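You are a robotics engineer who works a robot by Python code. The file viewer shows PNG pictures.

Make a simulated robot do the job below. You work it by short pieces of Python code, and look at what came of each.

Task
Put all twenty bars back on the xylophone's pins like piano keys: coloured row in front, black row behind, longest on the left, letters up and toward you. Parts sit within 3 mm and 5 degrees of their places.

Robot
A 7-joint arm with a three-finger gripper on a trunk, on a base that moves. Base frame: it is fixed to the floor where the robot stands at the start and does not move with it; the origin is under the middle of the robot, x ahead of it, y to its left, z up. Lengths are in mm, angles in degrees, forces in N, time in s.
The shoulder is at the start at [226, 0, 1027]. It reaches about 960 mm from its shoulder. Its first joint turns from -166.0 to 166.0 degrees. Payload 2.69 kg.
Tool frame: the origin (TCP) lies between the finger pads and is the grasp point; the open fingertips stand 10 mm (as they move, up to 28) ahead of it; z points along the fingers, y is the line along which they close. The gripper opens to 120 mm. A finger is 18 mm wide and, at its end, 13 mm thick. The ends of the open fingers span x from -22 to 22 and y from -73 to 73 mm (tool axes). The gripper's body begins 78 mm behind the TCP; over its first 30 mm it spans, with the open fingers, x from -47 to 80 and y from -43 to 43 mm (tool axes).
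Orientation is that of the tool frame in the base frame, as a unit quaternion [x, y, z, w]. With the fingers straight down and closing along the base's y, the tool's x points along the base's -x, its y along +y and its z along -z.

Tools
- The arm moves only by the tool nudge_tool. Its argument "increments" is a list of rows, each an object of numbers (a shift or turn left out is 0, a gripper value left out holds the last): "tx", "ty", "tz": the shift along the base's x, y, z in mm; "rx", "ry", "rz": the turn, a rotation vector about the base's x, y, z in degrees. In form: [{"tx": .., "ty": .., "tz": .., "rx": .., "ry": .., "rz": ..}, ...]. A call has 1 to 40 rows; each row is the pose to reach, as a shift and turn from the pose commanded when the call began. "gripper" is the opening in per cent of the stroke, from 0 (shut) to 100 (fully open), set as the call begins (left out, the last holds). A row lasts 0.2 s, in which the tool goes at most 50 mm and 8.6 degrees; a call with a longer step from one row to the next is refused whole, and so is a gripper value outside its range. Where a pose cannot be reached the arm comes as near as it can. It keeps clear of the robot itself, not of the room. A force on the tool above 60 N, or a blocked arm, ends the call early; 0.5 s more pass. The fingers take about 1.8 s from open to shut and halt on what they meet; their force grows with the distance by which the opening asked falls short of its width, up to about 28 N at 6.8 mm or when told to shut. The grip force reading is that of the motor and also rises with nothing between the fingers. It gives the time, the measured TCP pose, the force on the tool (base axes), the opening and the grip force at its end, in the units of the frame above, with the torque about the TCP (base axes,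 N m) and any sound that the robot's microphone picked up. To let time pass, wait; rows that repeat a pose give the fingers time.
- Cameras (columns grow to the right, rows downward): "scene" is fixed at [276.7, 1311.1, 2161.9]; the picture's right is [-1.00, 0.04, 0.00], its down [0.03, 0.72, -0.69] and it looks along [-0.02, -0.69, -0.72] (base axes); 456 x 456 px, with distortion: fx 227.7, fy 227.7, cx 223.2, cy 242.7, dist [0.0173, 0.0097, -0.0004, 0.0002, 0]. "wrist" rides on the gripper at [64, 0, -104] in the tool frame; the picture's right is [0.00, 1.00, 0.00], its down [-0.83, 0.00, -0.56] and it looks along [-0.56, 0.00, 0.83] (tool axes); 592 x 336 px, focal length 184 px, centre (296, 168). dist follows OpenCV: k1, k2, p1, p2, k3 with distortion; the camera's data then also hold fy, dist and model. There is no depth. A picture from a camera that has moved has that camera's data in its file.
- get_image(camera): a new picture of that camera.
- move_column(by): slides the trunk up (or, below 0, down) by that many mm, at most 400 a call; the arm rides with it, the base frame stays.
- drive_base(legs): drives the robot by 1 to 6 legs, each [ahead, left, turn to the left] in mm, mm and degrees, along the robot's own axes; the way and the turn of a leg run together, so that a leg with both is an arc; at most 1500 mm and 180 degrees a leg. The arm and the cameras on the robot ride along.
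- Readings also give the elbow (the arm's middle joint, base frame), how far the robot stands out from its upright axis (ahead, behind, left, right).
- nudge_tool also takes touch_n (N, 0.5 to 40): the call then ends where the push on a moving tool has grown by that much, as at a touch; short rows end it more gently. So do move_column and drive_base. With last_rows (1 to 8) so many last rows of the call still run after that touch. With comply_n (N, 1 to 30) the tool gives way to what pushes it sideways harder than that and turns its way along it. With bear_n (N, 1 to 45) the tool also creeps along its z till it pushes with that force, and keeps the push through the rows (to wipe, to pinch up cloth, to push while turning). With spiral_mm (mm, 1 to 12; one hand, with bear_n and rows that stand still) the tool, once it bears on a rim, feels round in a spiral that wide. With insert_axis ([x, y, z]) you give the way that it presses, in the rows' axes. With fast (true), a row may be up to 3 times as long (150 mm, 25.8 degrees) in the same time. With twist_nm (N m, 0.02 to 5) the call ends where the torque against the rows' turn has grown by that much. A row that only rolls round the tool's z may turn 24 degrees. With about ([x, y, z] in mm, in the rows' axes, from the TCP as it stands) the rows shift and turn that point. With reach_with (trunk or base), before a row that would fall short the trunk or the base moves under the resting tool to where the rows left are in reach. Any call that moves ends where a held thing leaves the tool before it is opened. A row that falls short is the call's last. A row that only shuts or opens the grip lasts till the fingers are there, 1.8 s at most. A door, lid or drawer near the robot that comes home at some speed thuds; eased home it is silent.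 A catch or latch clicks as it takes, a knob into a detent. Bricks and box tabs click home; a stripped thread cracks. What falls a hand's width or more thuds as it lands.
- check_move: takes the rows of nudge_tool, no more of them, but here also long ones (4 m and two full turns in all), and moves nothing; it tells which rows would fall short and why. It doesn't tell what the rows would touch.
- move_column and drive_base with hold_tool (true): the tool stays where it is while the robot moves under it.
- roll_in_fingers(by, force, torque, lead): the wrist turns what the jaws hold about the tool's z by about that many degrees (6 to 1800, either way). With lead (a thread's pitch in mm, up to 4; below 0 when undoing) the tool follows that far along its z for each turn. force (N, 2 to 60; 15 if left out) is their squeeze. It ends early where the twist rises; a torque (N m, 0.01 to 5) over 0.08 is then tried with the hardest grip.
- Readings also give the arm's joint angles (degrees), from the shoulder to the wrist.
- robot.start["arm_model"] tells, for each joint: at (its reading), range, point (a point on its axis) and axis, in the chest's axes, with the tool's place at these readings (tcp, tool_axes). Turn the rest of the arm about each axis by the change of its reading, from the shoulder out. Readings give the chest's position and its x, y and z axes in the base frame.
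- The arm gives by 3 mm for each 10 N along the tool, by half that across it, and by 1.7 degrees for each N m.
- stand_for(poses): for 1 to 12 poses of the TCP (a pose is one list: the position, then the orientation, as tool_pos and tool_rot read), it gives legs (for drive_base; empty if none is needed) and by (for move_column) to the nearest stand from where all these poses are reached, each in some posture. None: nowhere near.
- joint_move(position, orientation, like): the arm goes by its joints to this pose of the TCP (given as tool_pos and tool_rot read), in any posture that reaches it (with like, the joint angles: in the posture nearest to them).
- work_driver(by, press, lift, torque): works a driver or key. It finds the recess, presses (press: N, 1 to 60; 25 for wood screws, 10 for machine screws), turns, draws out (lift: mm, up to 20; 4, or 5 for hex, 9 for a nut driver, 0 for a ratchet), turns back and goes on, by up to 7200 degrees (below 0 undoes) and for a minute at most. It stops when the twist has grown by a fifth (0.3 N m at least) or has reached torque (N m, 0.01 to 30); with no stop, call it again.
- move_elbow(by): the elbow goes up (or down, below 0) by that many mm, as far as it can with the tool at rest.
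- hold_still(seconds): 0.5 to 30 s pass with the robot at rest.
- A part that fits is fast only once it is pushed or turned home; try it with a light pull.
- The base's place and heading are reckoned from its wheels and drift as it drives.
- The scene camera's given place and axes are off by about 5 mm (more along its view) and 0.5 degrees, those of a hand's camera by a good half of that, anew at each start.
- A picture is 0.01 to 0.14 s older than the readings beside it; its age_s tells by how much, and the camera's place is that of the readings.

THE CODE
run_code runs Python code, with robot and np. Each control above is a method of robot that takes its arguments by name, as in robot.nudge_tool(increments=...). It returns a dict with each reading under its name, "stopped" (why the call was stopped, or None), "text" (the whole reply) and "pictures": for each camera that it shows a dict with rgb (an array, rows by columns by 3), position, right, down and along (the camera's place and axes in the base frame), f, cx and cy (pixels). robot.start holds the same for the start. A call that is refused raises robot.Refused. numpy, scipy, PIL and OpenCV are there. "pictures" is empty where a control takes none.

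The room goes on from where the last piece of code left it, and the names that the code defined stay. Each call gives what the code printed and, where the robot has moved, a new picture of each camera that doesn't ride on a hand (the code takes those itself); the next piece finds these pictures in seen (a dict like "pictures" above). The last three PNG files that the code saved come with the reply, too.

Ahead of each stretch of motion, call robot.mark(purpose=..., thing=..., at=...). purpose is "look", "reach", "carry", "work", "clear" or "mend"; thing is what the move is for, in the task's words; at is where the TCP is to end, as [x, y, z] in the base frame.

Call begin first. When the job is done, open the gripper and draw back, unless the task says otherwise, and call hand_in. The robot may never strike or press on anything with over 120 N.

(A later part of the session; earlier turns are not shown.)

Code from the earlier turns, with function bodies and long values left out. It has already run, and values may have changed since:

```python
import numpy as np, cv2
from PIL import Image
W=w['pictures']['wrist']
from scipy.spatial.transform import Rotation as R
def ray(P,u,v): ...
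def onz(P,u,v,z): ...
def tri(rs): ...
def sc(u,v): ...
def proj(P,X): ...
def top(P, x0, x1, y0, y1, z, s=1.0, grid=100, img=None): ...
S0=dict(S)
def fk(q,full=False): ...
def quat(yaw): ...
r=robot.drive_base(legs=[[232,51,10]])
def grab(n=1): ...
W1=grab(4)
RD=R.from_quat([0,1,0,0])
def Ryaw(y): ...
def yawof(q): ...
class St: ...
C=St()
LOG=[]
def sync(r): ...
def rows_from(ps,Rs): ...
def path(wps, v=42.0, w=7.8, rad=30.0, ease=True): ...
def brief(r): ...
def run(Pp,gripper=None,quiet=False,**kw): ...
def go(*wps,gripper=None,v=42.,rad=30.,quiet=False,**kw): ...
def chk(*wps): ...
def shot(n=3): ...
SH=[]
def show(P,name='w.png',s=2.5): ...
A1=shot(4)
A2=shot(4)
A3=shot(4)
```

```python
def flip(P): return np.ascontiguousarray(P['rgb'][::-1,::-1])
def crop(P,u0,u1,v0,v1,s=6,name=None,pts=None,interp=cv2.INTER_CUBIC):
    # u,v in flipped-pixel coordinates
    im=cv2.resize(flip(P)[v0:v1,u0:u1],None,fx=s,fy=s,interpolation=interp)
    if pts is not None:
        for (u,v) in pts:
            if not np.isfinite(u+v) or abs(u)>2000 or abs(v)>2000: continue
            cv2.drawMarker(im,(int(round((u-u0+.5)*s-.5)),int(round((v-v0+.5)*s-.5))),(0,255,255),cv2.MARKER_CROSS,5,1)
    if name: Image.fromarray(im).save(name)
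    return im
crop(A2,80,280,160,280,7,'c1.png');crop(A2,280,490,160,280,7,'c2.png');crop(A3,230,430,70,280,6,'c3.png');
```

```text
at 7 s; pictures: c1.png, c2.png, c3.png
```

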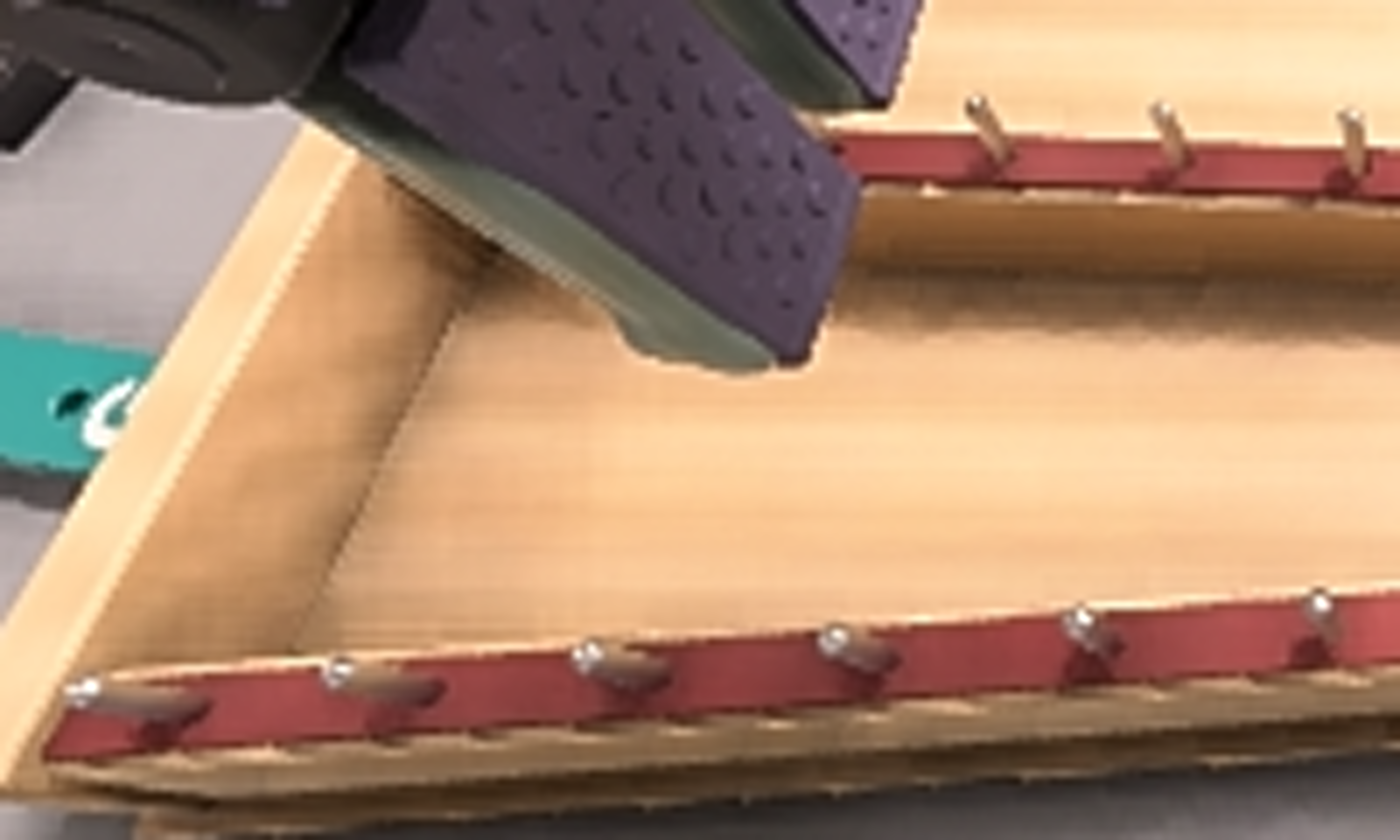

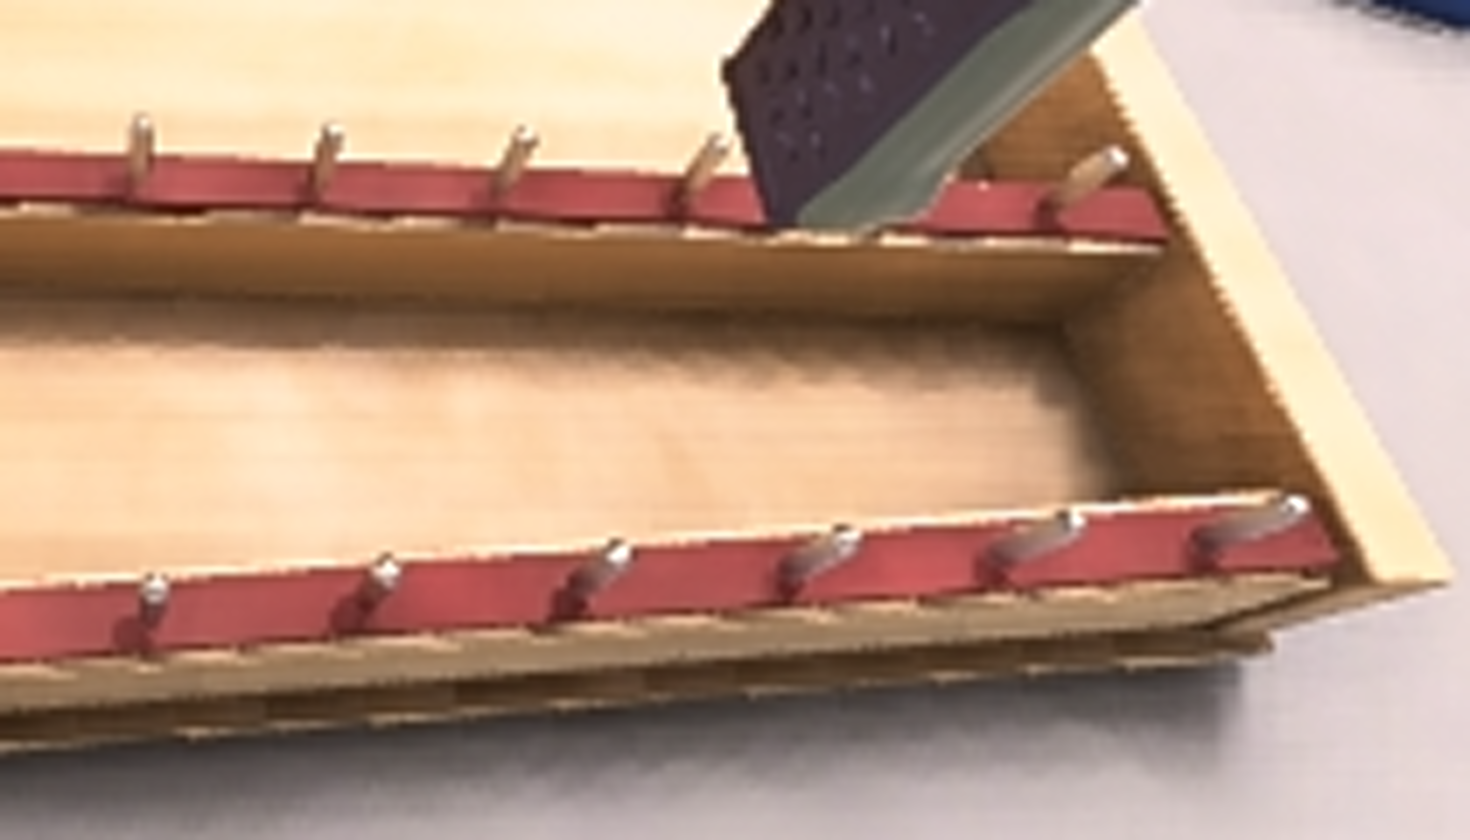

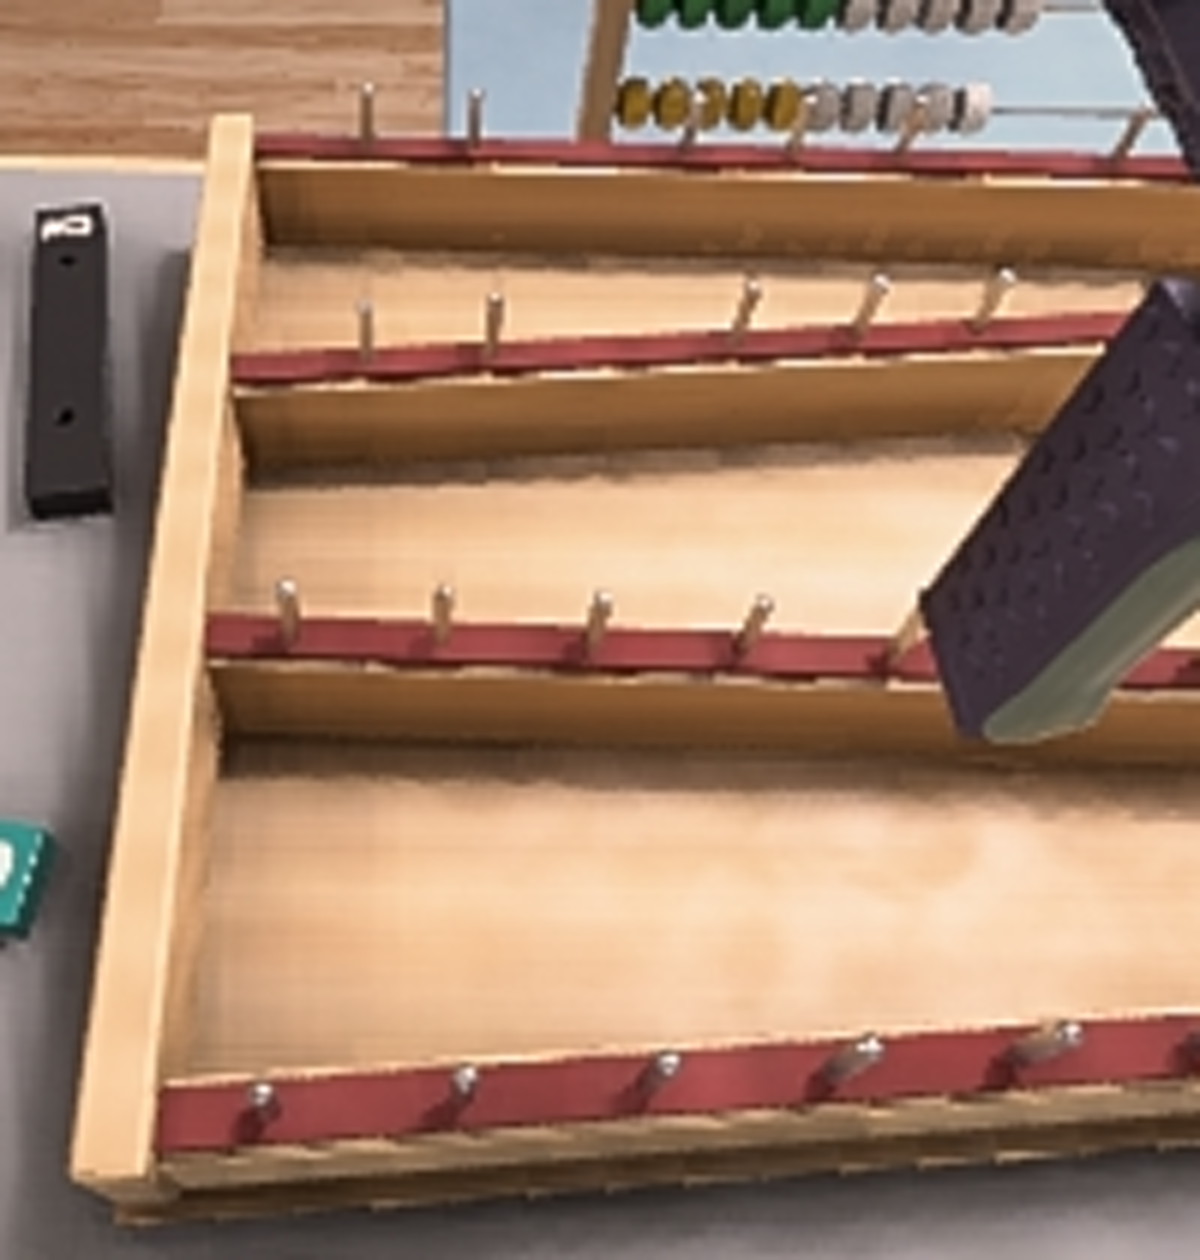

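```python
from scipy.optimize import least_squares
def cam(P):
    M=np.stack([-np.array(P['right']),-np.array(P['down']),np.array(P['along'])],1)
    return np.array(P['position'],float), R.from_matrix(M).as_matrix()
F0=184.;CU,CV=295.5,167.5
def pj(c,X):
    d=(np.asarray(X,float)-c[0])@c[1]
    z=np.maximum(d[...,2],1e-3)
    return np.stack([CU+F0*d[...,0]/z,CV+F0*d[...,1]/z],-1)
def rayf(c,uv):
    d=c[1]@np.array([(uv[0]-CU)/F0,(uv[1]-CV)/F0,1.]); return c[0],d/np.linalg.norm(d)
def hit(c,uv,z):
    o,d=rayf(c,uv); return o+d*(z-o[2])/d[2]
def d2f(p): return (np.array(p,float)+.5)/2.5-.5
obs={
'A2':{0:dict(enumerate([(229,648),(321,641),(411,635),(498,629),(586,623),(672,617),(755,611),(838,604),(920,598),(1002,593),(1082,588),(1162,582)])),
 1:{3:(549,438),4:(615,441),5:(682,443),6:(751,445),7:(818,448),8:(887,450),9:(957,453),11:(1098,458)},
 2:{1:(502,302),2:(612,298),3:(665,297),4:(719,295),5:(826,291),6:(879,290),7:(985,286)},
 3:{0:(492,219),1:(535,219),2:(628,221),6:(862,228),7:(958,230)}},
'A3':{0:dict(enumerate([(684,632),(769,625),(853,619),(937,612),(1021,607),(1102,600),(1183,594),(1262,588),(1341,582),(1418,577)])),
 1:{0:(695,421),1:(760,423),2:(826,426),3:(893,428),6:(1095,435),7:(1163,437),8:(1234,440),9:(1305,442),10:(1375,444),11:(1444,446)},
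 2:{0:(727,302),1:(781,299),2:(888,294),3:(941,293),4:(994,290),7:(1251,279)},
 3:{0:(728,211),1:(773,213),5:(1051,222),7:(1196,224)}},
'A1':{1:{11:(886,648),10:(801,645),9:(718,642),8:(635,638),7:(551,634),6:(470,630),5:(387,626),4:(305,624),3:(225,620),2:(145,616),1:(64,613)},
 2:{7:(812,394),6:(690,402),5:(627,405),0:(172,431)},3:{7:(802,318),6:(695,316),5:(643,314),4:(537,311)}}}
def greymap(P):
    im=flip(P).astype(float); s=(im[...,0]-im[...,2])/(im[...,0]+10)
    return np.clip((0.33-s)/0.2,0,1)
def refine(G,uv,rad=3.0,it=4):
    uv=np.array(uv,float)
    for _ in range(it):
        u0,v0=int(round(uv[0])),int(round(uv[1])); n=int(rad+2)
        if u0<n or v0<n or u0>591-n or v0>335-n: return uv,0
        vv,uu=np.mgrid[v0-n:v0+n+1,u0-n:u0+n+1]
        w=G[vv,uu]*np.clip(rad+.5-np.hypot(uu-uv[0],vv-uv[1]),0,1)
        if w.sum()<.3: return uv,0
        uv=np.array([(w*uu).sum(),(w*vv).sum()])/w.sum()
    return uv,w.sum()
V={'A1':A1,'A2':A2,'A3':A3}
OB=[]
for k,o in obs.items():
    G=greymap(V[k])
    for rl,d in o.items():
        for i,p in d.items():
            g=d2f(p); uv,m=refine(G,g)
            good=rl<3 and np.linalg.norm(uv-g)<1.3 and m>1
            OB.append((k,rl,i,uv if good else g,0.25 if good else 0.7))
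for rl in range(4):
    for i in range(12):
        rs=[rayf(cam(V[k]),uv) for k,a,b,uv,s in OB if a==rl and b==i]
        if len(rs)>1:
            p,e=tri(rs); print(rl,i,p.round(1),e)
```

```text
0 0 [862.6 363.9 833.2] [0.28, 0.28]
0 1 [871.3 333.4 833.6] [0.26, 0.26]
0 2 [880.1 302.7 833.4] [0.56, 0.56]
0 3 [888.3 271.8 833.8] [0.6, 0.6]
0 4 [897.3 240.9 834.2] [0.51, 0.51]
0 5 [906.1 210.2 834.2] [0.34, 0.34]
0 6 [914.5 179.6 834.5] [0.32, 0.32]
0 7 [923.1 149.2 835.2] [0.29, 0.29]
0 8 [931.9 118.8 835.7] [0.64, 0.64]
0 9 [940.1  88.1 835.4] [0.63, 0.63]
1 1 [959.6 353.  833.2] [0.11, 0.11]
1 2 [964.8 321.7 832.9] [0.26, 0.26]
1 3 [970.1 289.9 832.8] [0.67, 0.11, 0.59]
1 4 [975.4 259.2 831.9] [0.63, 0.63]
1 5 [980.9 227.7 831.6] [0.37, 0.37]
1 6 [986.2 195.3 832.6] [0.47, 0.17, 0.34]
1 7 [991.6 163.8 832.3] [0.71, 0.51, 0.27]
1 8 [997.  131.7 832.5] [0.77, 0.53, 0.48]
1 9 [1002.2  100.1  833.3] [1.1, 0.9, 0.29]
1 10 [1007.5   68.6  834.6] [0.41, 0.41]
1 11 [1013.    36.6  833.6] [0.17, 0.21, 0.07]
2 0 [1039.4  387.4  832.6] [0.18, 0.18]
2 1 [1050.9  357.1  831.7] [0.71, 0.71]
2 2 [1065.1  293.6  834.3] [0.71, 0.71]
2 3 [1071.8  263.6  834.3] [0.44, 0.44]
2 4 [1081.6  233.2  834.3] [0.17, 0.17]
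2 5 [1100.3  171.3  831.5] [0.23, 0.23]
2 6 [1112.   140.9  829.1] [1.03, 1.03]
2 7 [1126.6   78.1  833.1] [0.94, 0.5, 0.55]
3 0 [1129.8  407.1  831.2] [1.27, 1.27]
3 1 [1133.2  375.8  832.6] [0.6, 0.6]
3 5 [1168.5  185.6  830.4] [0.26, 0.26]
3 6 [1172.9  154.1  830.9] [0.37, 0.37]
3 7 [1182.4   90.6  832.7] [0.85, 0.13, 0.74]
at 7 s; pictures: none, as the robot has not moved
```

```python
BK=np.array([0.5,1.5,3.5,4.5,5.5,7.5,8.5,10.5])
def pins_local(m):
    p,a0,a1,D,b0,b1=m[:6]
    i=np.arange(12.); out={}
    for k in range(12):
        h=a0+a1*k; out[0,k]=np.array([-h,-p*(k-5.5),0]); out[1,k]=np.array([h,-p*(k-5.5),0])
    for k in range(8):
        h=b0+b1*BK[k]; out[2,k]=np.array([D-h,-p*(BK[k]-5.5),0]); out[3,k]=np.array([D+h,-p*(BK[k]-5.5),0])
    return out
def Rz(a): return R.from_euler('z',a,degrees=True).as_matrix()
def adj(c,he,d):
    # he: mount error in camera axes (t, rot deg), d: per-picture error in base axes
    p=c[0]+c[1]@he[:3]+d[:3]; M=R.from_rotvec(np.radians(d[3:])).as_matrix()@c[1]@R.from_rotvec(np.radians(he[3:])).as_matrix()
    return p,M
keys=['A1','A2','A3']
def res(x,ret=False):
    m=x[:6];fr=x[6:10];he=x[10:16];ds=x[16:].reshape(-1,6)
    PL=pins_local(m); cs={k:adj(cam(V[k]),he,ds[j]) for j,k in enumerate(keys)}
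    e=[(pj(cs[k],Rz(fr[3])@PL[rl,i]+fr[:3])-uv) for k,rl,i,uv,s in OB]
    if ret: return e,cs
    e=np.concatenate([a/o[4] for a,o in zip(e,OB)])
    return np.r_[e,he[:3]/2.,he[3:]/.25,(ds[:,:3]/.7).ravel(),(ds[:,3:]/.1).ravel()]
x0=np.r_[32,47,-1.6,180,46,-1.6,948,200,833,13,np.zeros(6+18)]
so=least_squares(res,x0,loss='soft_l1');x=so.x
np.set_printoptions(suppress=True,precision=2,linewidth=160)
print(x[:6],x[6:10],x[10:16]);print(x[16:].reshape(-1,6))
e,cs=res(x,True)
PL=pins_local(x[:6]);fr=x[6:10]
for o,a in zip(OB,e):
    loc=Rz(-fr[3])@(hit(cs[o[0]],o[3],fr[2])-fr[:3])-PL[o[1],o[2]]
    print(o[:3],o[4],a,loc[:2])
```

```text
[ 32.06  47.08  -1.75 176.09  46.62  -1.71] [947.81 203.58 833.47  12.58] [-0.   -0.    0.01  0.24 -0.18  0.16]
[[-0.26  0.19 -1.23  0.02 -0.04 -0.04]
 [ 0.5  -0.55  0.27  0.02 -0.02  0.04]
 [-0.17  0.26  0.41 -0.    0.04 -0.01]]
('A2', 0, 0) 0.25 [-0.18 -0.1 ] [-0.08 -0.21]
('A2', 0, 1) 0.25 [0.24 0.18] [0.16 0.29]
('A2', 0, 2) 0.25 [-0.   -0.16] [-0.14 -0.06]
('A2', 0, 3) 0.25 [ 0.25 -0.56] [-0.48  0.1 ]
('A2', 0, 4) 0.25 [-0.1  -0.13] [-0.11 -0.11]
('A2', 0, 5) 0.25 [-0.2   0.27] [ 0.24 -0.17]
('A2', 0, 6) 0.25 [-0.04  0.09] [ 0.08 -0.04]
('A2', 0, 7) 0.25 [0.16 0.35] [0.32 0.11]
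('A2', 0, 8) 0.25 [0.27 0.25] [0.23 0.2 ]
('A2', 0, 9) 0.25 [ 0.28 -0.29] [-0.27  0.37]
('A2', 0, 10) 0.25 [-0.26  0.2 ] [ 0.19 -0.34]
('A2', 0, 11) 0.25 [ 0.07 -0.42] [-0.4   0.28]
('A2', 1, 3) 0.7 [-0.48 -0.33] [-0.47 -0.67]
('A2', 1, 4) 0.7 [-0.05 -0.56] [-0.78 -0.17]
('A2', 1, 5) 0.7 [ 0.15 -0.38] [-0.52  0.15]
('A2', 1, 6) 0.7 [-0.25 -0.2 ] [-0.27 -0.29]
('A2', 1, 7) 0.7 [ 0.33 -0.41] [-0.55  0.45]
('A2', 1, 8) 0.7 [ 0.31 -0.21] [-0.28  0.42]
('A2', 1, 9) 0.7 [ 0.08 -0.41] [-0.54  0.24]
('A2', 1, 11) 0.25 [-0.37  0.47] [ 0.61 -0.71]
('A2', 2, 1) 0.7 [-0.98  2.09] [ 4.47 -0.18]
('A2', 2, 2) 0.7 [-0.7   1.73] [ 3.75 -0.49]
('A2', 2, 3) 0.25 [0.12 0.03] [0.06 0.18]
('A2', 2, 4) 0.7 [0.01 1.  ] [2.21 0.04]
('A2', 2, 5) 0.25 [-0.04  0.01] [ 0.01 -0.07]
('A2', 2, 6) 0.25 [ 0.37 -0.67] [-1.49  0.83]
('A2', 2, 7) 0.25 [-0.15 -0.01] [-0.03 -0.21]
('A2', 3, 0) 0.7 [-0.97 -0.24] [-0.73 -1.9 ]
('A2', 3, 1) 0.7 [0.12 0.21] [0.63 0.36]
('A2', 3, 2) 0.7 [-0.23  0.31] [ 0.9  -0.29]
('A2', 3, 6) 0.7 [-0.23 -0.21] [-0.61 -0.29]
('A2', 3, 7) 0.7 [-0.58 -0.08] [-0.25 -0.91]
('A3', 0, 0) 0.25 [-0.17 -0.3 ] [-0.26 -0.17]
('A3', 0, 1) 0.25 [ 0.2 -0.1] [-0.09  0.19]
('A3', 0, 2) 0.25 [0.32 0.23] [0.2  0.27]
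('A3', 0, 3) 0.25 [ 0.22 -0.11] [-0.09  0.23]
('A3', 0, 4) 0.25 [-0.11  0.08] [ 0.07 -0.13]
('A3', 0, 5) 0.25 [0.03 0.04] [0.03 0.02]
('A3', 0, 6) 0.25 [-0.01 -0.2 ] [-0.19  0.09]
('A3', 0, 7) 0.25 [-0.24 -0.04] [-0.04 -0.21]
('A3', 0, 8) 0.25 [-0.04  0.61] [ 0.58 -0.47]
('A3', 0, 9) 0.25 [0.19 0.01] [0.01 0.18]
('A3', 1, 0) 0.25 [-0.11  0.2 ] [ 0.29 -0.12]
('A3', 1, 1) 0.7 [-0.   -0.36] [-0.52  0.02]
('A3', 1, 2) 0.7 [ 0.17 -0.65] [-0.94  0.32]
('A3', 1, 3) 0.7 [ 0.12 -0.54] [-0.77  0.31]
('A3', 1, 6) 0.7 [ 0.7  -0.57] [-0.79  1.19]
('A3', 1, 7) 0.7 [ 1.   -0.44] [-0.59  1.51]
('A3', 1, 8) 0.7 [ 0.29 -0.69] [-0.95  0.94]
('A3', 1, 9) 0.25 [0.08 0.18] [ 0.25 -0.08]
('A3', 1, 10) 0.25 [-0.1   0.32] [ 0.43 -0.46]
('A3', 1, 11) 0.7 [ 0.54 -0.23] [-0.29  0.9 ]
('A3', 2, 0) 0.7 [0.1  0.11] [0.24 0.15]
('A3', 2, 1) 0.7 [0.21 0.31] [0.68 0.27]
('A3', 2, 2) 0.25 [-0.96 -0.03] [-0.09 -1.42]
('A3', 2, 3) 0.25 [-0.5  -0.12] [-0.27 -0.68]
('A3', 2, 4) 0.25 [-0.25 -0.02] [-0.05 -0.36]
('A3', 2, 7) 0.25 [-0.11  0.01] [ 0.03 -0.19]
('A3', 3, 0) 0.7 [-0.2   0.63] [ 1.93 -0.36]
('A3', 3, 1) 0.7 [0.16 0.25] [0.76 0.24]
('A3', 3, 5) 0.7 [ 0.97 -0.81] [-2.34  2.6 ]
('A3', 3, 7) 0.7 [ 0.15 -0.32] [-0.91  0.79]
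('A1', 1, 11) 0.7 [ 0.52 -0.13] [-0.1   0.51]
('A1', 1, 10) 0.7 [ 0.42 -0.44] [-0.37  0.43]
('A1', 1, 9) 0.25 [ 0.1  -0.01] [-0.01  0.1 ]
('A1', 1, 8) 0.25 [-0.29  0.21] [ 0.18 -0.25]
('A1', 1, 7) 0.25 [-0.07  0.02] [ 0.01 -0.06]
('A1', 1, 6) 0.25 [0.01 0.05] [0.04 0.02]
('A1', 1, 5) 0.25 [ 0.04 -0.02] [-0.02  0.03]
('A1', 1, 4) 0.25 [0.19 0.04] [0.04 0.2 ]
('A1', 1, 3) 0.25 [0.05 0.04] [0.04 0.07]
('A1', 1, 2) 0.25 [ 0.   -0.04] [-0.04 -0.03]
('A1', 1, 1) 0.25 [ 0.16 -0.12] [-0.11  0.06]
('A1', 2, 7) 0.25 [-0.02  0.23] [ 0.37 -0.06]
('A1', 2, 6) 0.25 [0.08 0.64] [1.03 0.15]
('A1', 2, 5) 0.25 [-0.26 -0.94] [-1.5  -0.52]
('A1', 2, 0) 0.25 [-0.35 -0.09] [-0.14 -0.52]
('A1', 3, 7) 0.7 [0.14 0.03] [0.07 0.2 ]
('A1', 3, 6) 0.7 [-0.26 -0.37] [-0.78 -0.41]
('A1', 3, 5) 0.7 [-0.89 -0.16] [-0.36 -1.36]
('A1', 3, 4) 0.7 [-1.03 -0.14] [-0.33 -1.61]
at 7 s; pictures: none, as the robot has not moved
```

```python
HE=x[10:16].copy(); FR=x[6:10].copy(); MM=np.array([32,47.0,-1.75,176,47.0,-1.75]); PL=pins_local(MM)
cs['W1']=adj(cam(W1),HE,np.zeros(6))
for nm,o in {'A#a':{'A2':(311,792),'A3':(730,773),'W1':(205,520)},'A#b':{'A2':(491,828),'A3':(921,807),'W1':(290,529)},
 'Aa':{'A1':(1100,499),'A2':(1222,384),'A3':(1469,376)},'Ab':{'A1':(1260,555),'A2':(1368,425)},
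 'top corner':{'A2':(263,746),'A3':(663,730)},'top corner2':{'A2':(585,803),'A3':(998,787)},'tc3':{'A2':(224,812),'A3':(650,793)},
 'wall corner':{'A2':(170,683),'A3':(605,665)},'felt corner':{'A2':(215,670),'A3':(641,655)},'base corner':{'A2':(250,700),'A3':(624,686)},
 'pin0 base':{'A2':(266,652),'A3':(682,640)}}.items():
    print(nm,tri([rayf(cs[k],d2f(p)) for k,p in o.items()]))
def topc(P,c,x0,x1,y0,y1,z,s=3.,yaw=0,org=(0,0)):
    xs=x1-(np.arange(int((x1-x0)*s))+.5)/s; ys=y1-(np.arange(int((y1-y0)*s))+.5)/s
    X,Y=np.meshgrid(xs,ys,indexing='ij'); Q=np.stack([X,Y,np.full_like(X,z)],-1)@Rz(yaw).T+np.array([org[0],org[1],0])
    uv=pj(c,Q).astype(np.float32)
    return cv2.remap(flip(P),uv[...,0],uv[...,1],cv2.INTER_CUBIC)
crop(A3,250,410,280,336,9,'c1.png');crop(A3,40,250,180,336,7,'c2.png');
```

```text
A#a (array([822.61, 339.36, 786.63]), [0.3, 0.12, 0.3])
A#b (array([827.57, 264.56, 787.44]), [0.55, 0.27, 0.44])
Aa (array([1124.77,  -91.19,  784.26]), [0.2, 0.07, 0.17])
Ab (array([1107.89, -166.64,  784.35]), [0.14, 0.14])
top corner (array([831.05, 370.25, 785.02]), [0.18, 0.18])
top corner2 (array([840.68, 232.97, 782.58]), [0.49, 0.49])
tc3 (array([809.96, 369.18, 784.65]), [0.05, 0.05])
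wall corner (array([847.1 , 394.19, 816.86]), [0.19, 0.19])
felt corner (array([853.82, 381.92, 815.81]), [0.25, 0.25])
base corner (array([843.13, 393.05, 779.84]), [0.23, 0.23])
pin0 base (array([862.87, 367.68, 815.28]), [0.69, 0.69])
at 7 s; pictures: c1.png, c2.png
```

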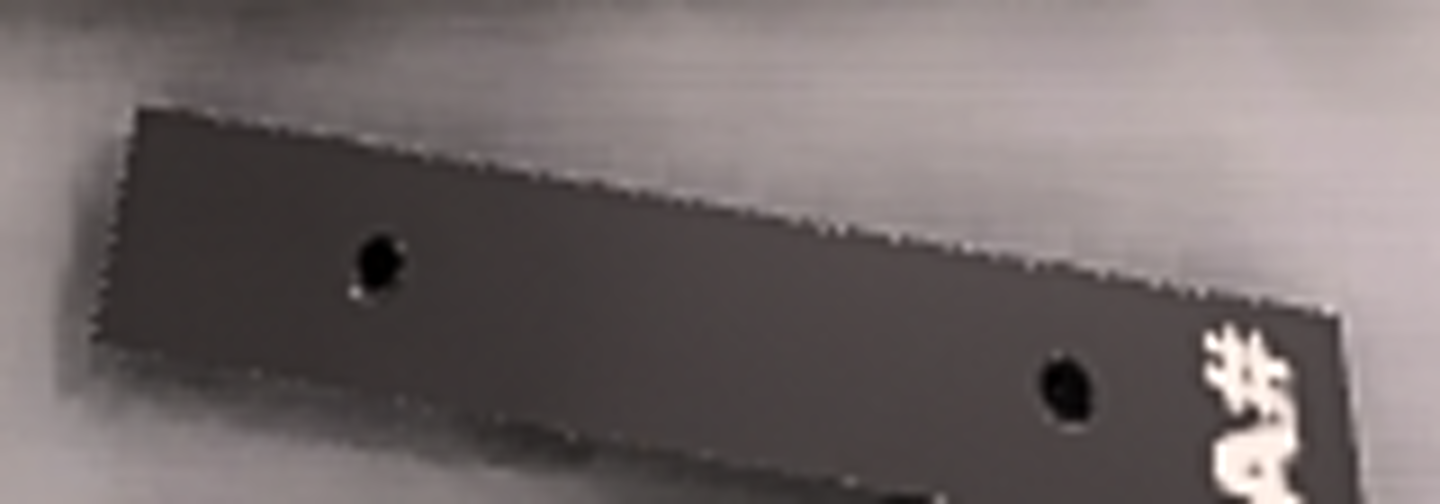

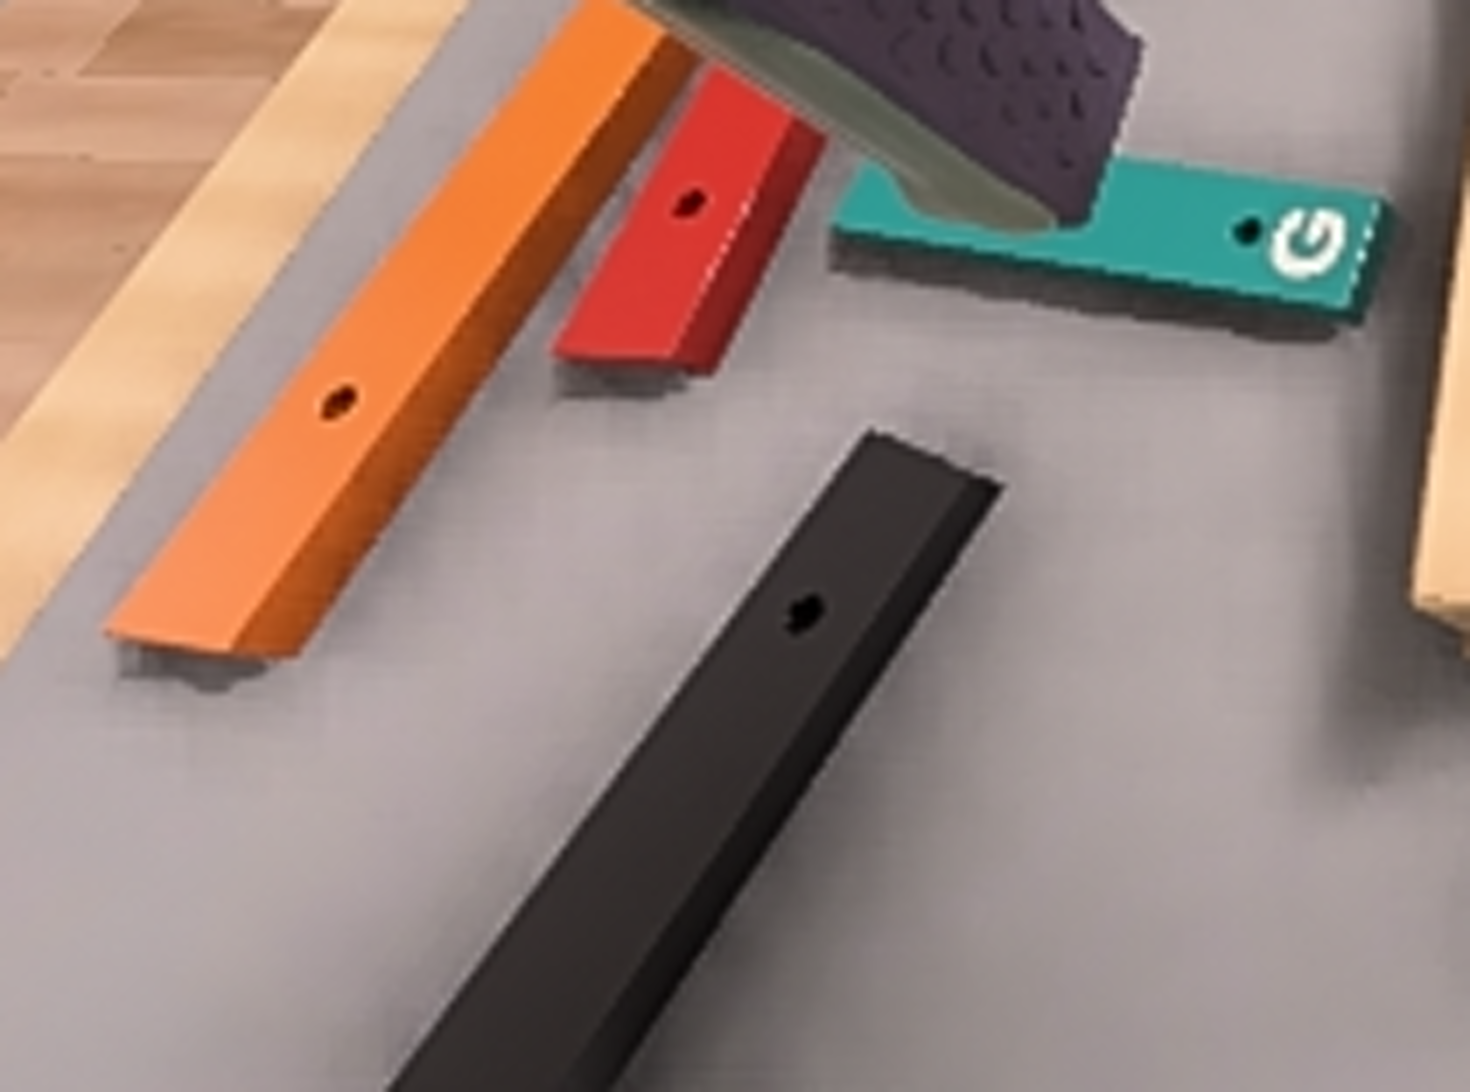

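```python
cs['W0']=adj(cam(W),HE,np.zeros(6))
def gridit(im,x0,x1,y0,y1,s,grid=100):
    im=np.ascontiguousarray(im)
    for x in np.arange(np.ceil(x0/grid)*grid,x1,grid):
        r=int((x1-x)*s); cv2.putText(im,str(int(x)),(2,r+4),0,.45,(255,0,0),1)
        for y in np.arange(np.ceil(y0/grid)*grid,y1,grid):
            c=int((y1-y)*s); cv2.drawMarker(im,(c,r),(255,0,0),cv2.MARKER_CROSS,7,1)
    for y in np.arange(np.ceil(y0/grid)*grid,y1,grid):
        c=int((y1-y)*s); cv2.putText(im,str(int(y)),(c-12,12),0,.45,(255,0,0),1)
    return im
B=(550,1300,-400,750)
for k,P,nm in (('W1',W1,'t1.png'),('A3',A3,'t2.png')):
    Image.fromarray(gridit(topc(P,cs[k],*B,785,1.2),*B,1.2)).save(nm)
Image.fromarray(gridit(top(S0,*B,785,1.2,grid=0),*B,1.2)).save('t3.png')
```

```text
at 7 s; pictures: t1.png, t2.png, t3.png
```

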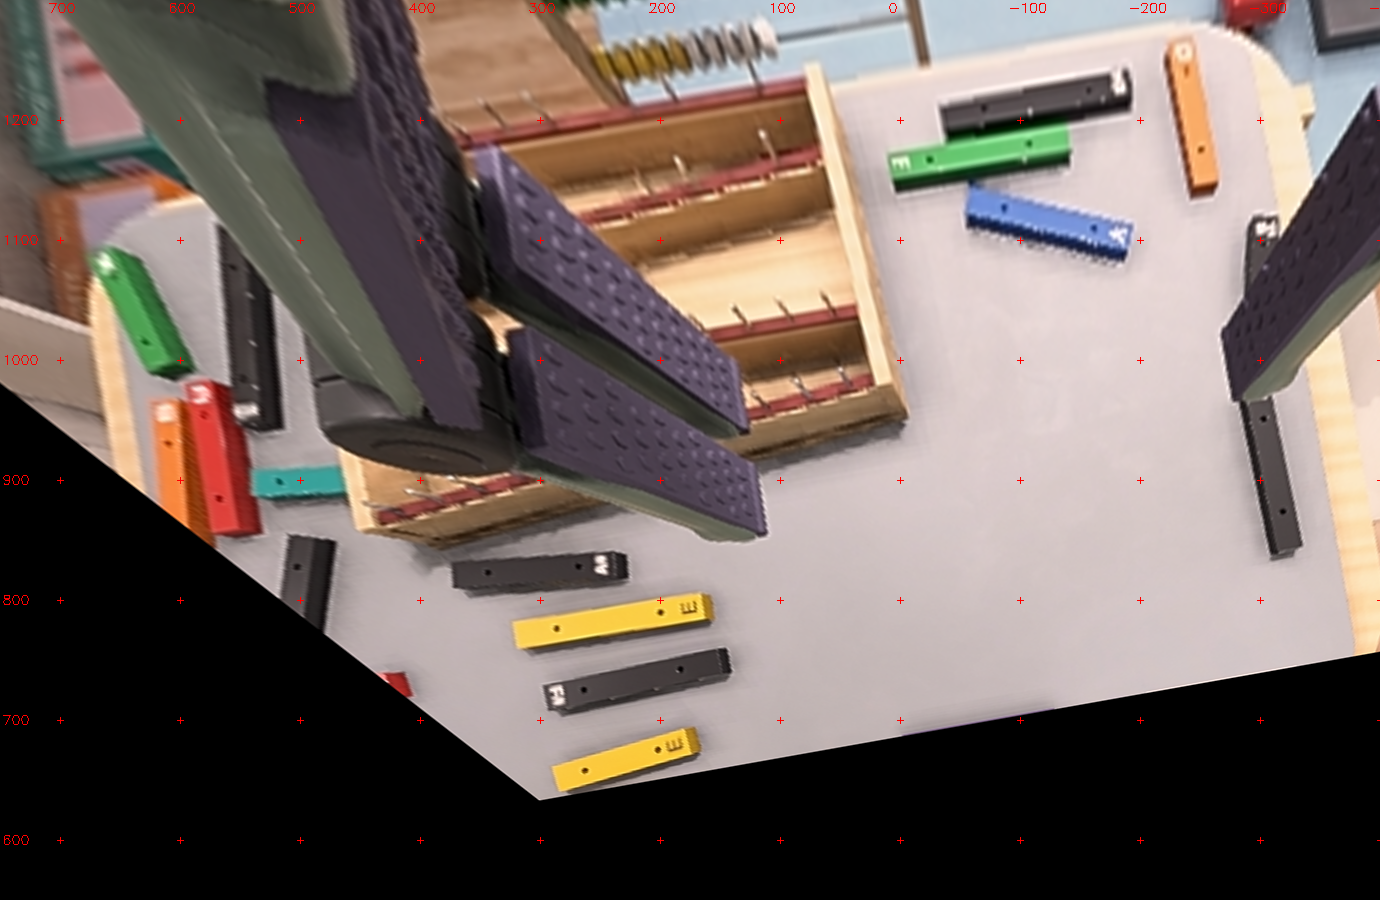

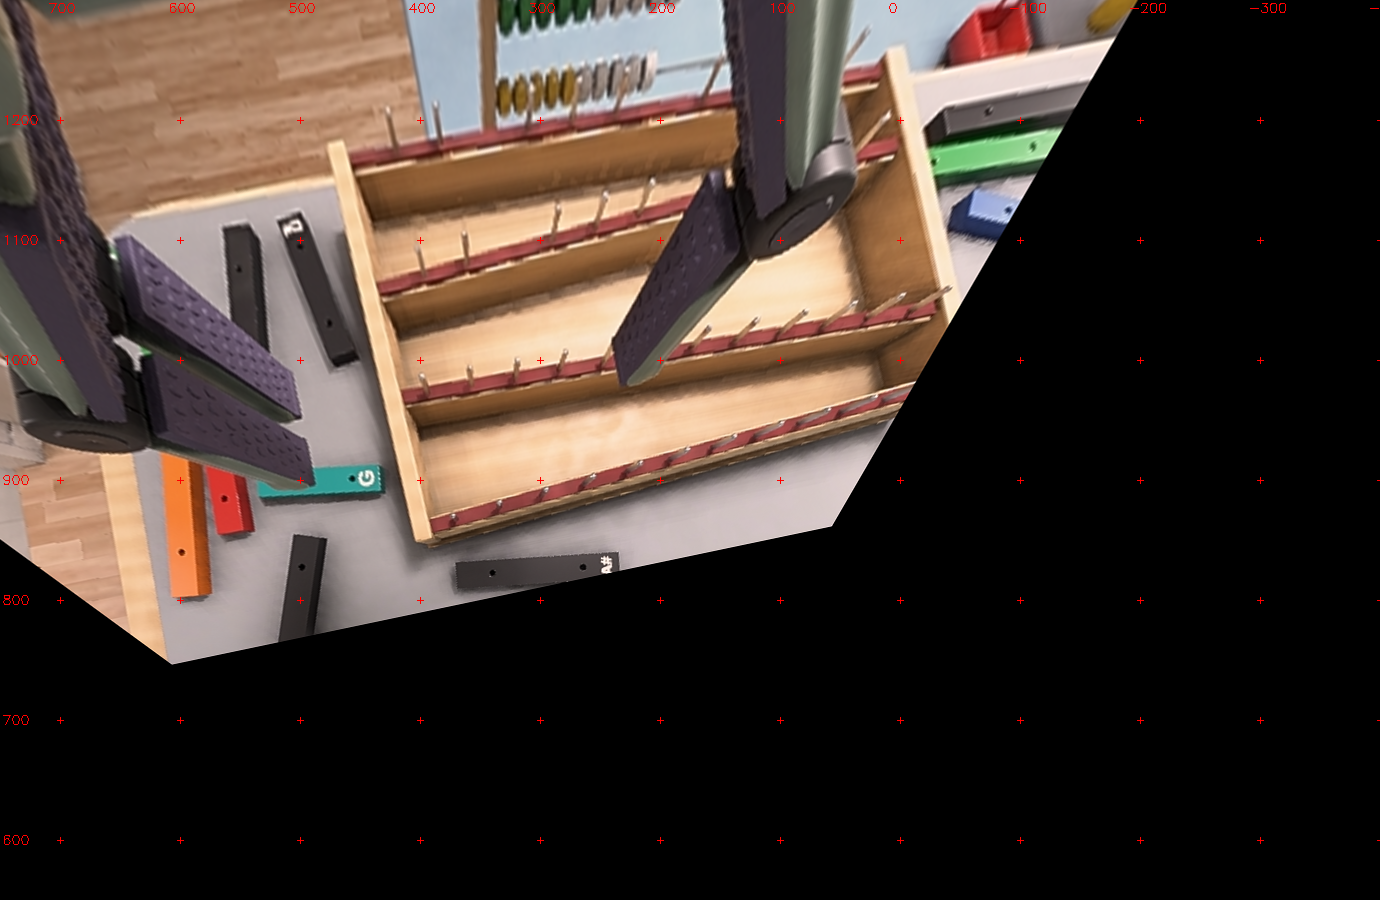

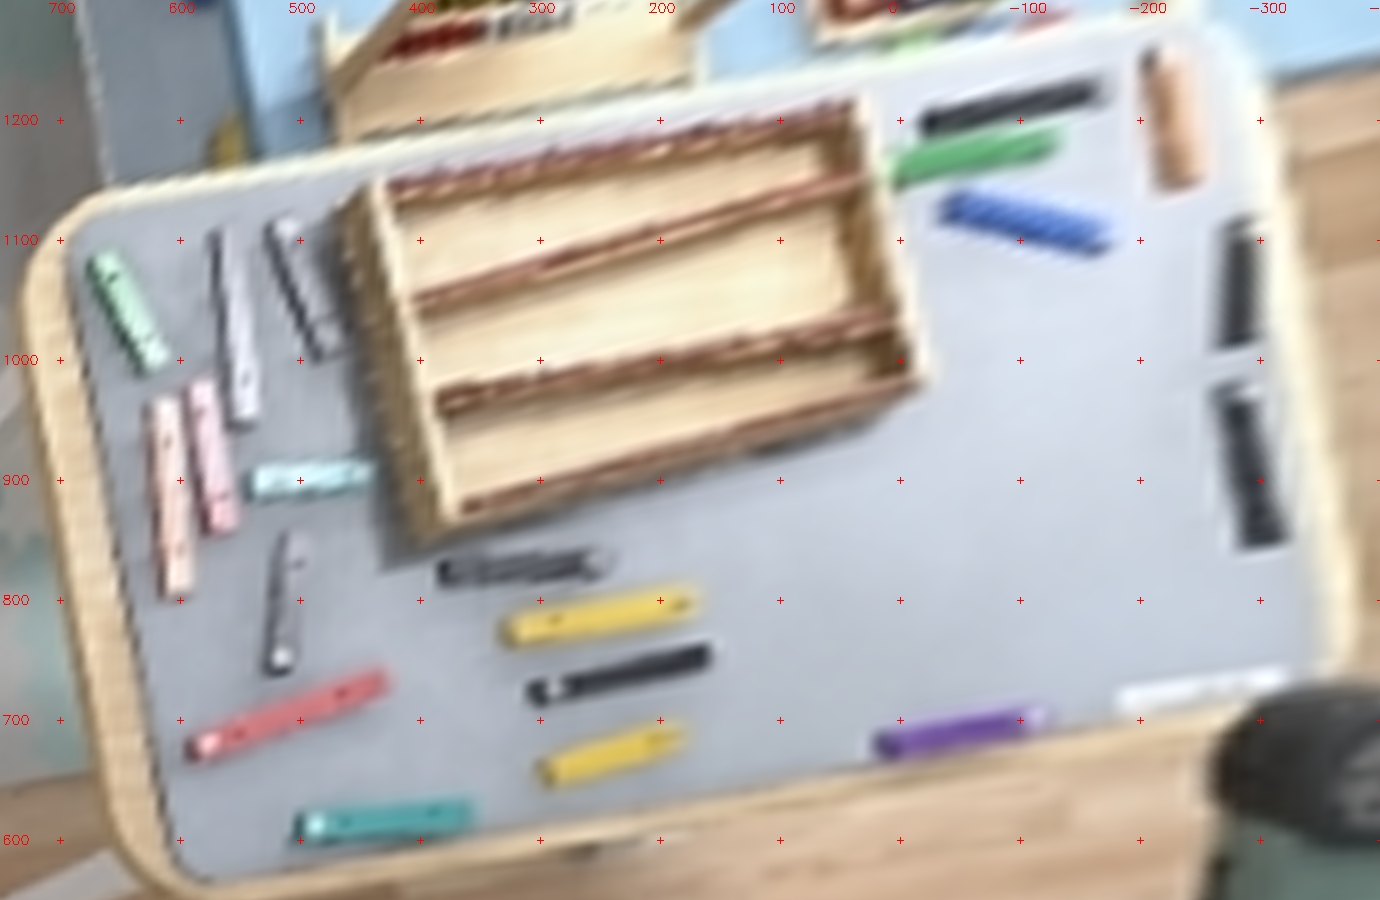

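```python
# name: (x,y,direction from letter end to far end)
BAR={'c0':(704,490,-69),'c1':(884,603,-174),'c2':(783,241,98.6),'c3':(1173,-67,-82),'c4':(613,415,-86),'c5':(1117,-128,77),'c6':(689,-63,100),'c7':(920,571,-172),
'c8':(1206,-244,-172),'c9':(667,231,106),'c10':(1041,643,-156),'c11':(900,483,93),'b0':(1030,548,5),'b1':(1217,-113,98),'b2':(733,222,-78),'b3':(912,-309,-168),
'b4':(825,302,94),'b5':(1061,488,-160),'b6':(795,502,-8),'b7':(1068,-301,176)}
NAME={'c0':'long red C bar','c1':'long orange D bar','c2':'long yellow E bar','c3':'long green F bar','c4':'long teal G bar','c5':'blue A bar','c6':'purple B bar','c7':'short red C bar','c8':'short orange D bar','c9':'short yellow E bar','c10':'short green F bar','c11':'short teal G bar',
'b0':'long black C# bar','b1':'long black D# bar','b2':'long black F# bar','b3':'black G# bar','b4':'black A# bar','b5':'short black C# bar','b6':'short black D# bar','b7':'short black F# bar'}
def idx(n): return float(n[1:]) if n[0]=='c' else BK[int(n[1:])]
def blen(n): return 170-70*idx(n)/11
def half(n): return 47.0-1.75*idx(n)
def slot_local(n): return np.array([0 if n[0]=='c' else MM[3],-32*(idx(n)-5.5),0.])
def slot(n): return Rz(FR[3])@slot_local(n)+FR[:3]
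print(chk((704,490,852,111)))
robot.mark(purpose="reach",thing=NAME['c0'],at=[704,490,806])
go((704,490,852,111),gripper=32)
P=shot(4); show(P)
```

```text
every row is in reach
Traceback (most recent call last):
  File "code14", line 15, in <module>
    go((704,490,852,111),gripper=32)
    ~~^^^^^^^^^^^^^^^^^^^^^^^^^^^^^^
  File "code6", line 53, in go
    return run(path(wps,v=v,rad=rad),gripper,quiet,**kw)
  File "code6", line 44, in run
    r=robot.nudge_tool(increments=rows,**kw)
Refused: a row must be an object with the names that the interface gives
at 7 s; pictures: scene
```

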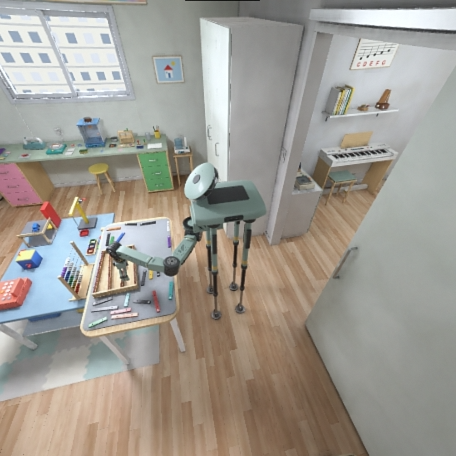

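```python
def run(Pp,gripper=None,quiet=False,**kw):
    rows=rows_from(Pp[:,:3],[Ryaw(y) for y in Pp[:,3]])
    if gripper is not None: kw['gripper']=float(gripper)
    r=robot.nudge_tool(increments=rows,**kw)
    LOG.append(r['text'])
    if r['stopped'] or np.linalg.norm(np.array(r['tool_pos'])-Pp[-1,:3])>6:
        C.yaw=Pp[-1,3]; sync(r); print('!!',r['text'])
    else:
        C.p=Pp[-1,:3].copy(); C.yaw=Pp[-1,3]; C.R=Ryaw(C.yaw); C.r=r
        if not quiet: print(brief(r))
    return r
go((704,490,852,111),gripper=32)
P=shot(4); show(P)
print({k:v for k,v in P.items() if k!='rgb'})
```

```text
t11.0 pos [705.3, 489.8, 852.1] yaw 110.9 F [-0.4, 0.3, 0.4] M [0.01, -0.02, 0.02] w 38.3 gf 0.0 q [-102.1, 95.1, 84.4, 111.1, 83.2, 93.3, 69.4] elb [345.9, 452.8, 1062.9] stop None
{'position': array([726.8, 430.7, 954.9]), 'right': array([-0.93, -0.36, -0.  ]), 'down': array([-0.3 ,  0.78,  0.56]), 'along': array([-0.2 ,  0.52, -0.83]), 'f': 184.0, 'cx': 296.0, 'cy': 168.0, 'age_s': 0.032, 'tcp': array([705.3, 489.8, 852.1]), 'quat': [0.823, -0.567, 0.0, 0.0], 'cmd': array([704., 490., 852., 111.]), 'w': 38.3, 'q': [-102.1, 95.1, 84.4, 111.1, 83.2, 93.3, 69.4]}
at 11 s; pictures: scene, w.png
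```

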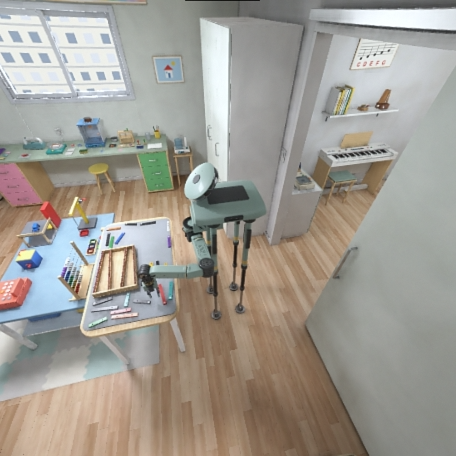

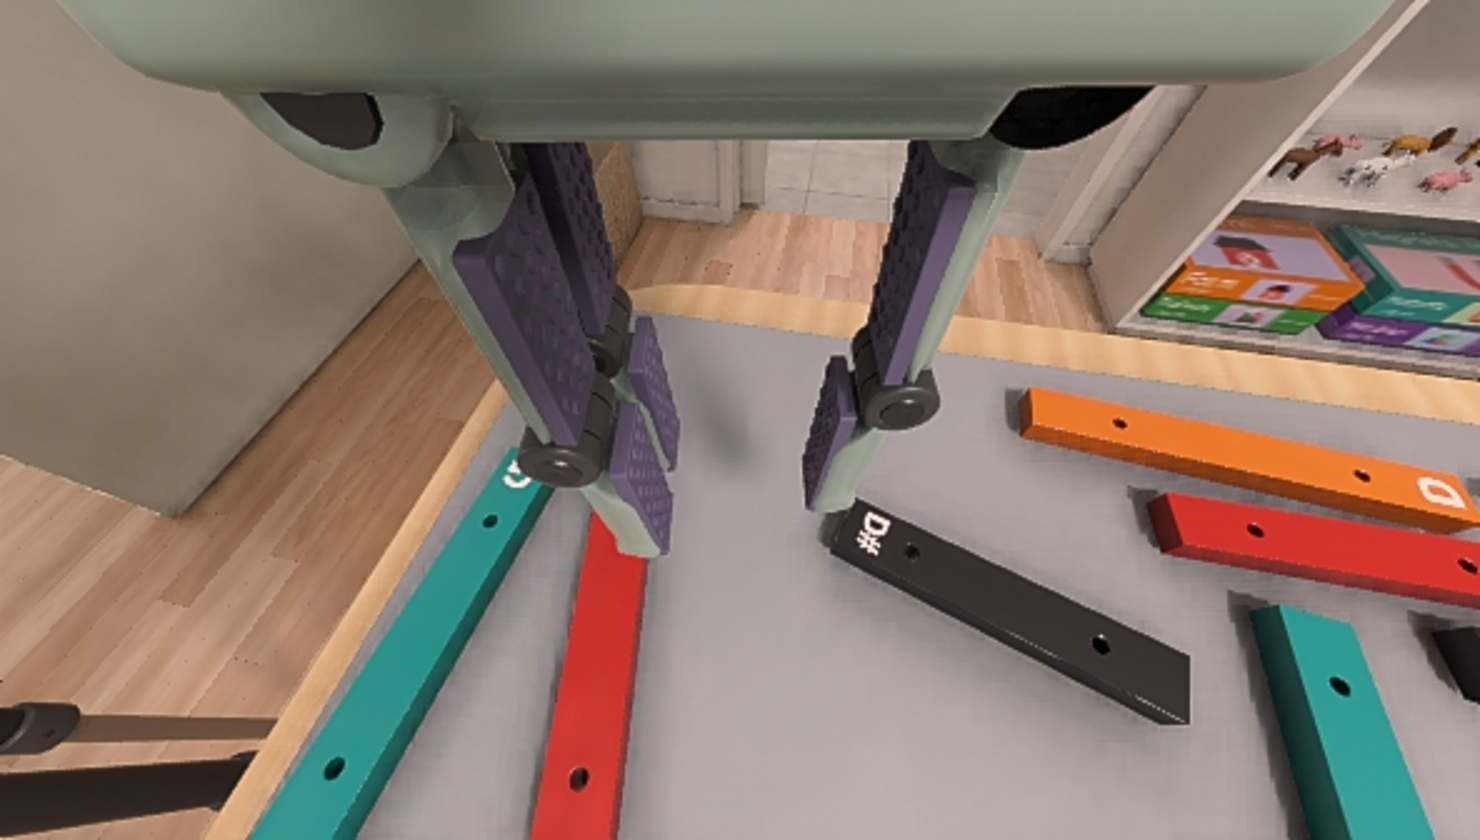

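```python
def camP(P): return adj(cam(P),HE,np.zeros(6))
B=(500,1000,250,750)
a=gridit(topc(P,camP(P),*B,785,1.5),*B,1.5)
b=gridit(top(seen['scene'],*B,785,1.5,grid=0),*B,1.5)
c_=gridit(top(S0,*B,785,1.5,grid=0),*B,1.5)
Image.fromarray(np.hstack([a,b])).save('t1.png');Image.fromarray(c_).save('t2.png')
```

```text
at 11 s; pictures: t1.png, t2.png
```

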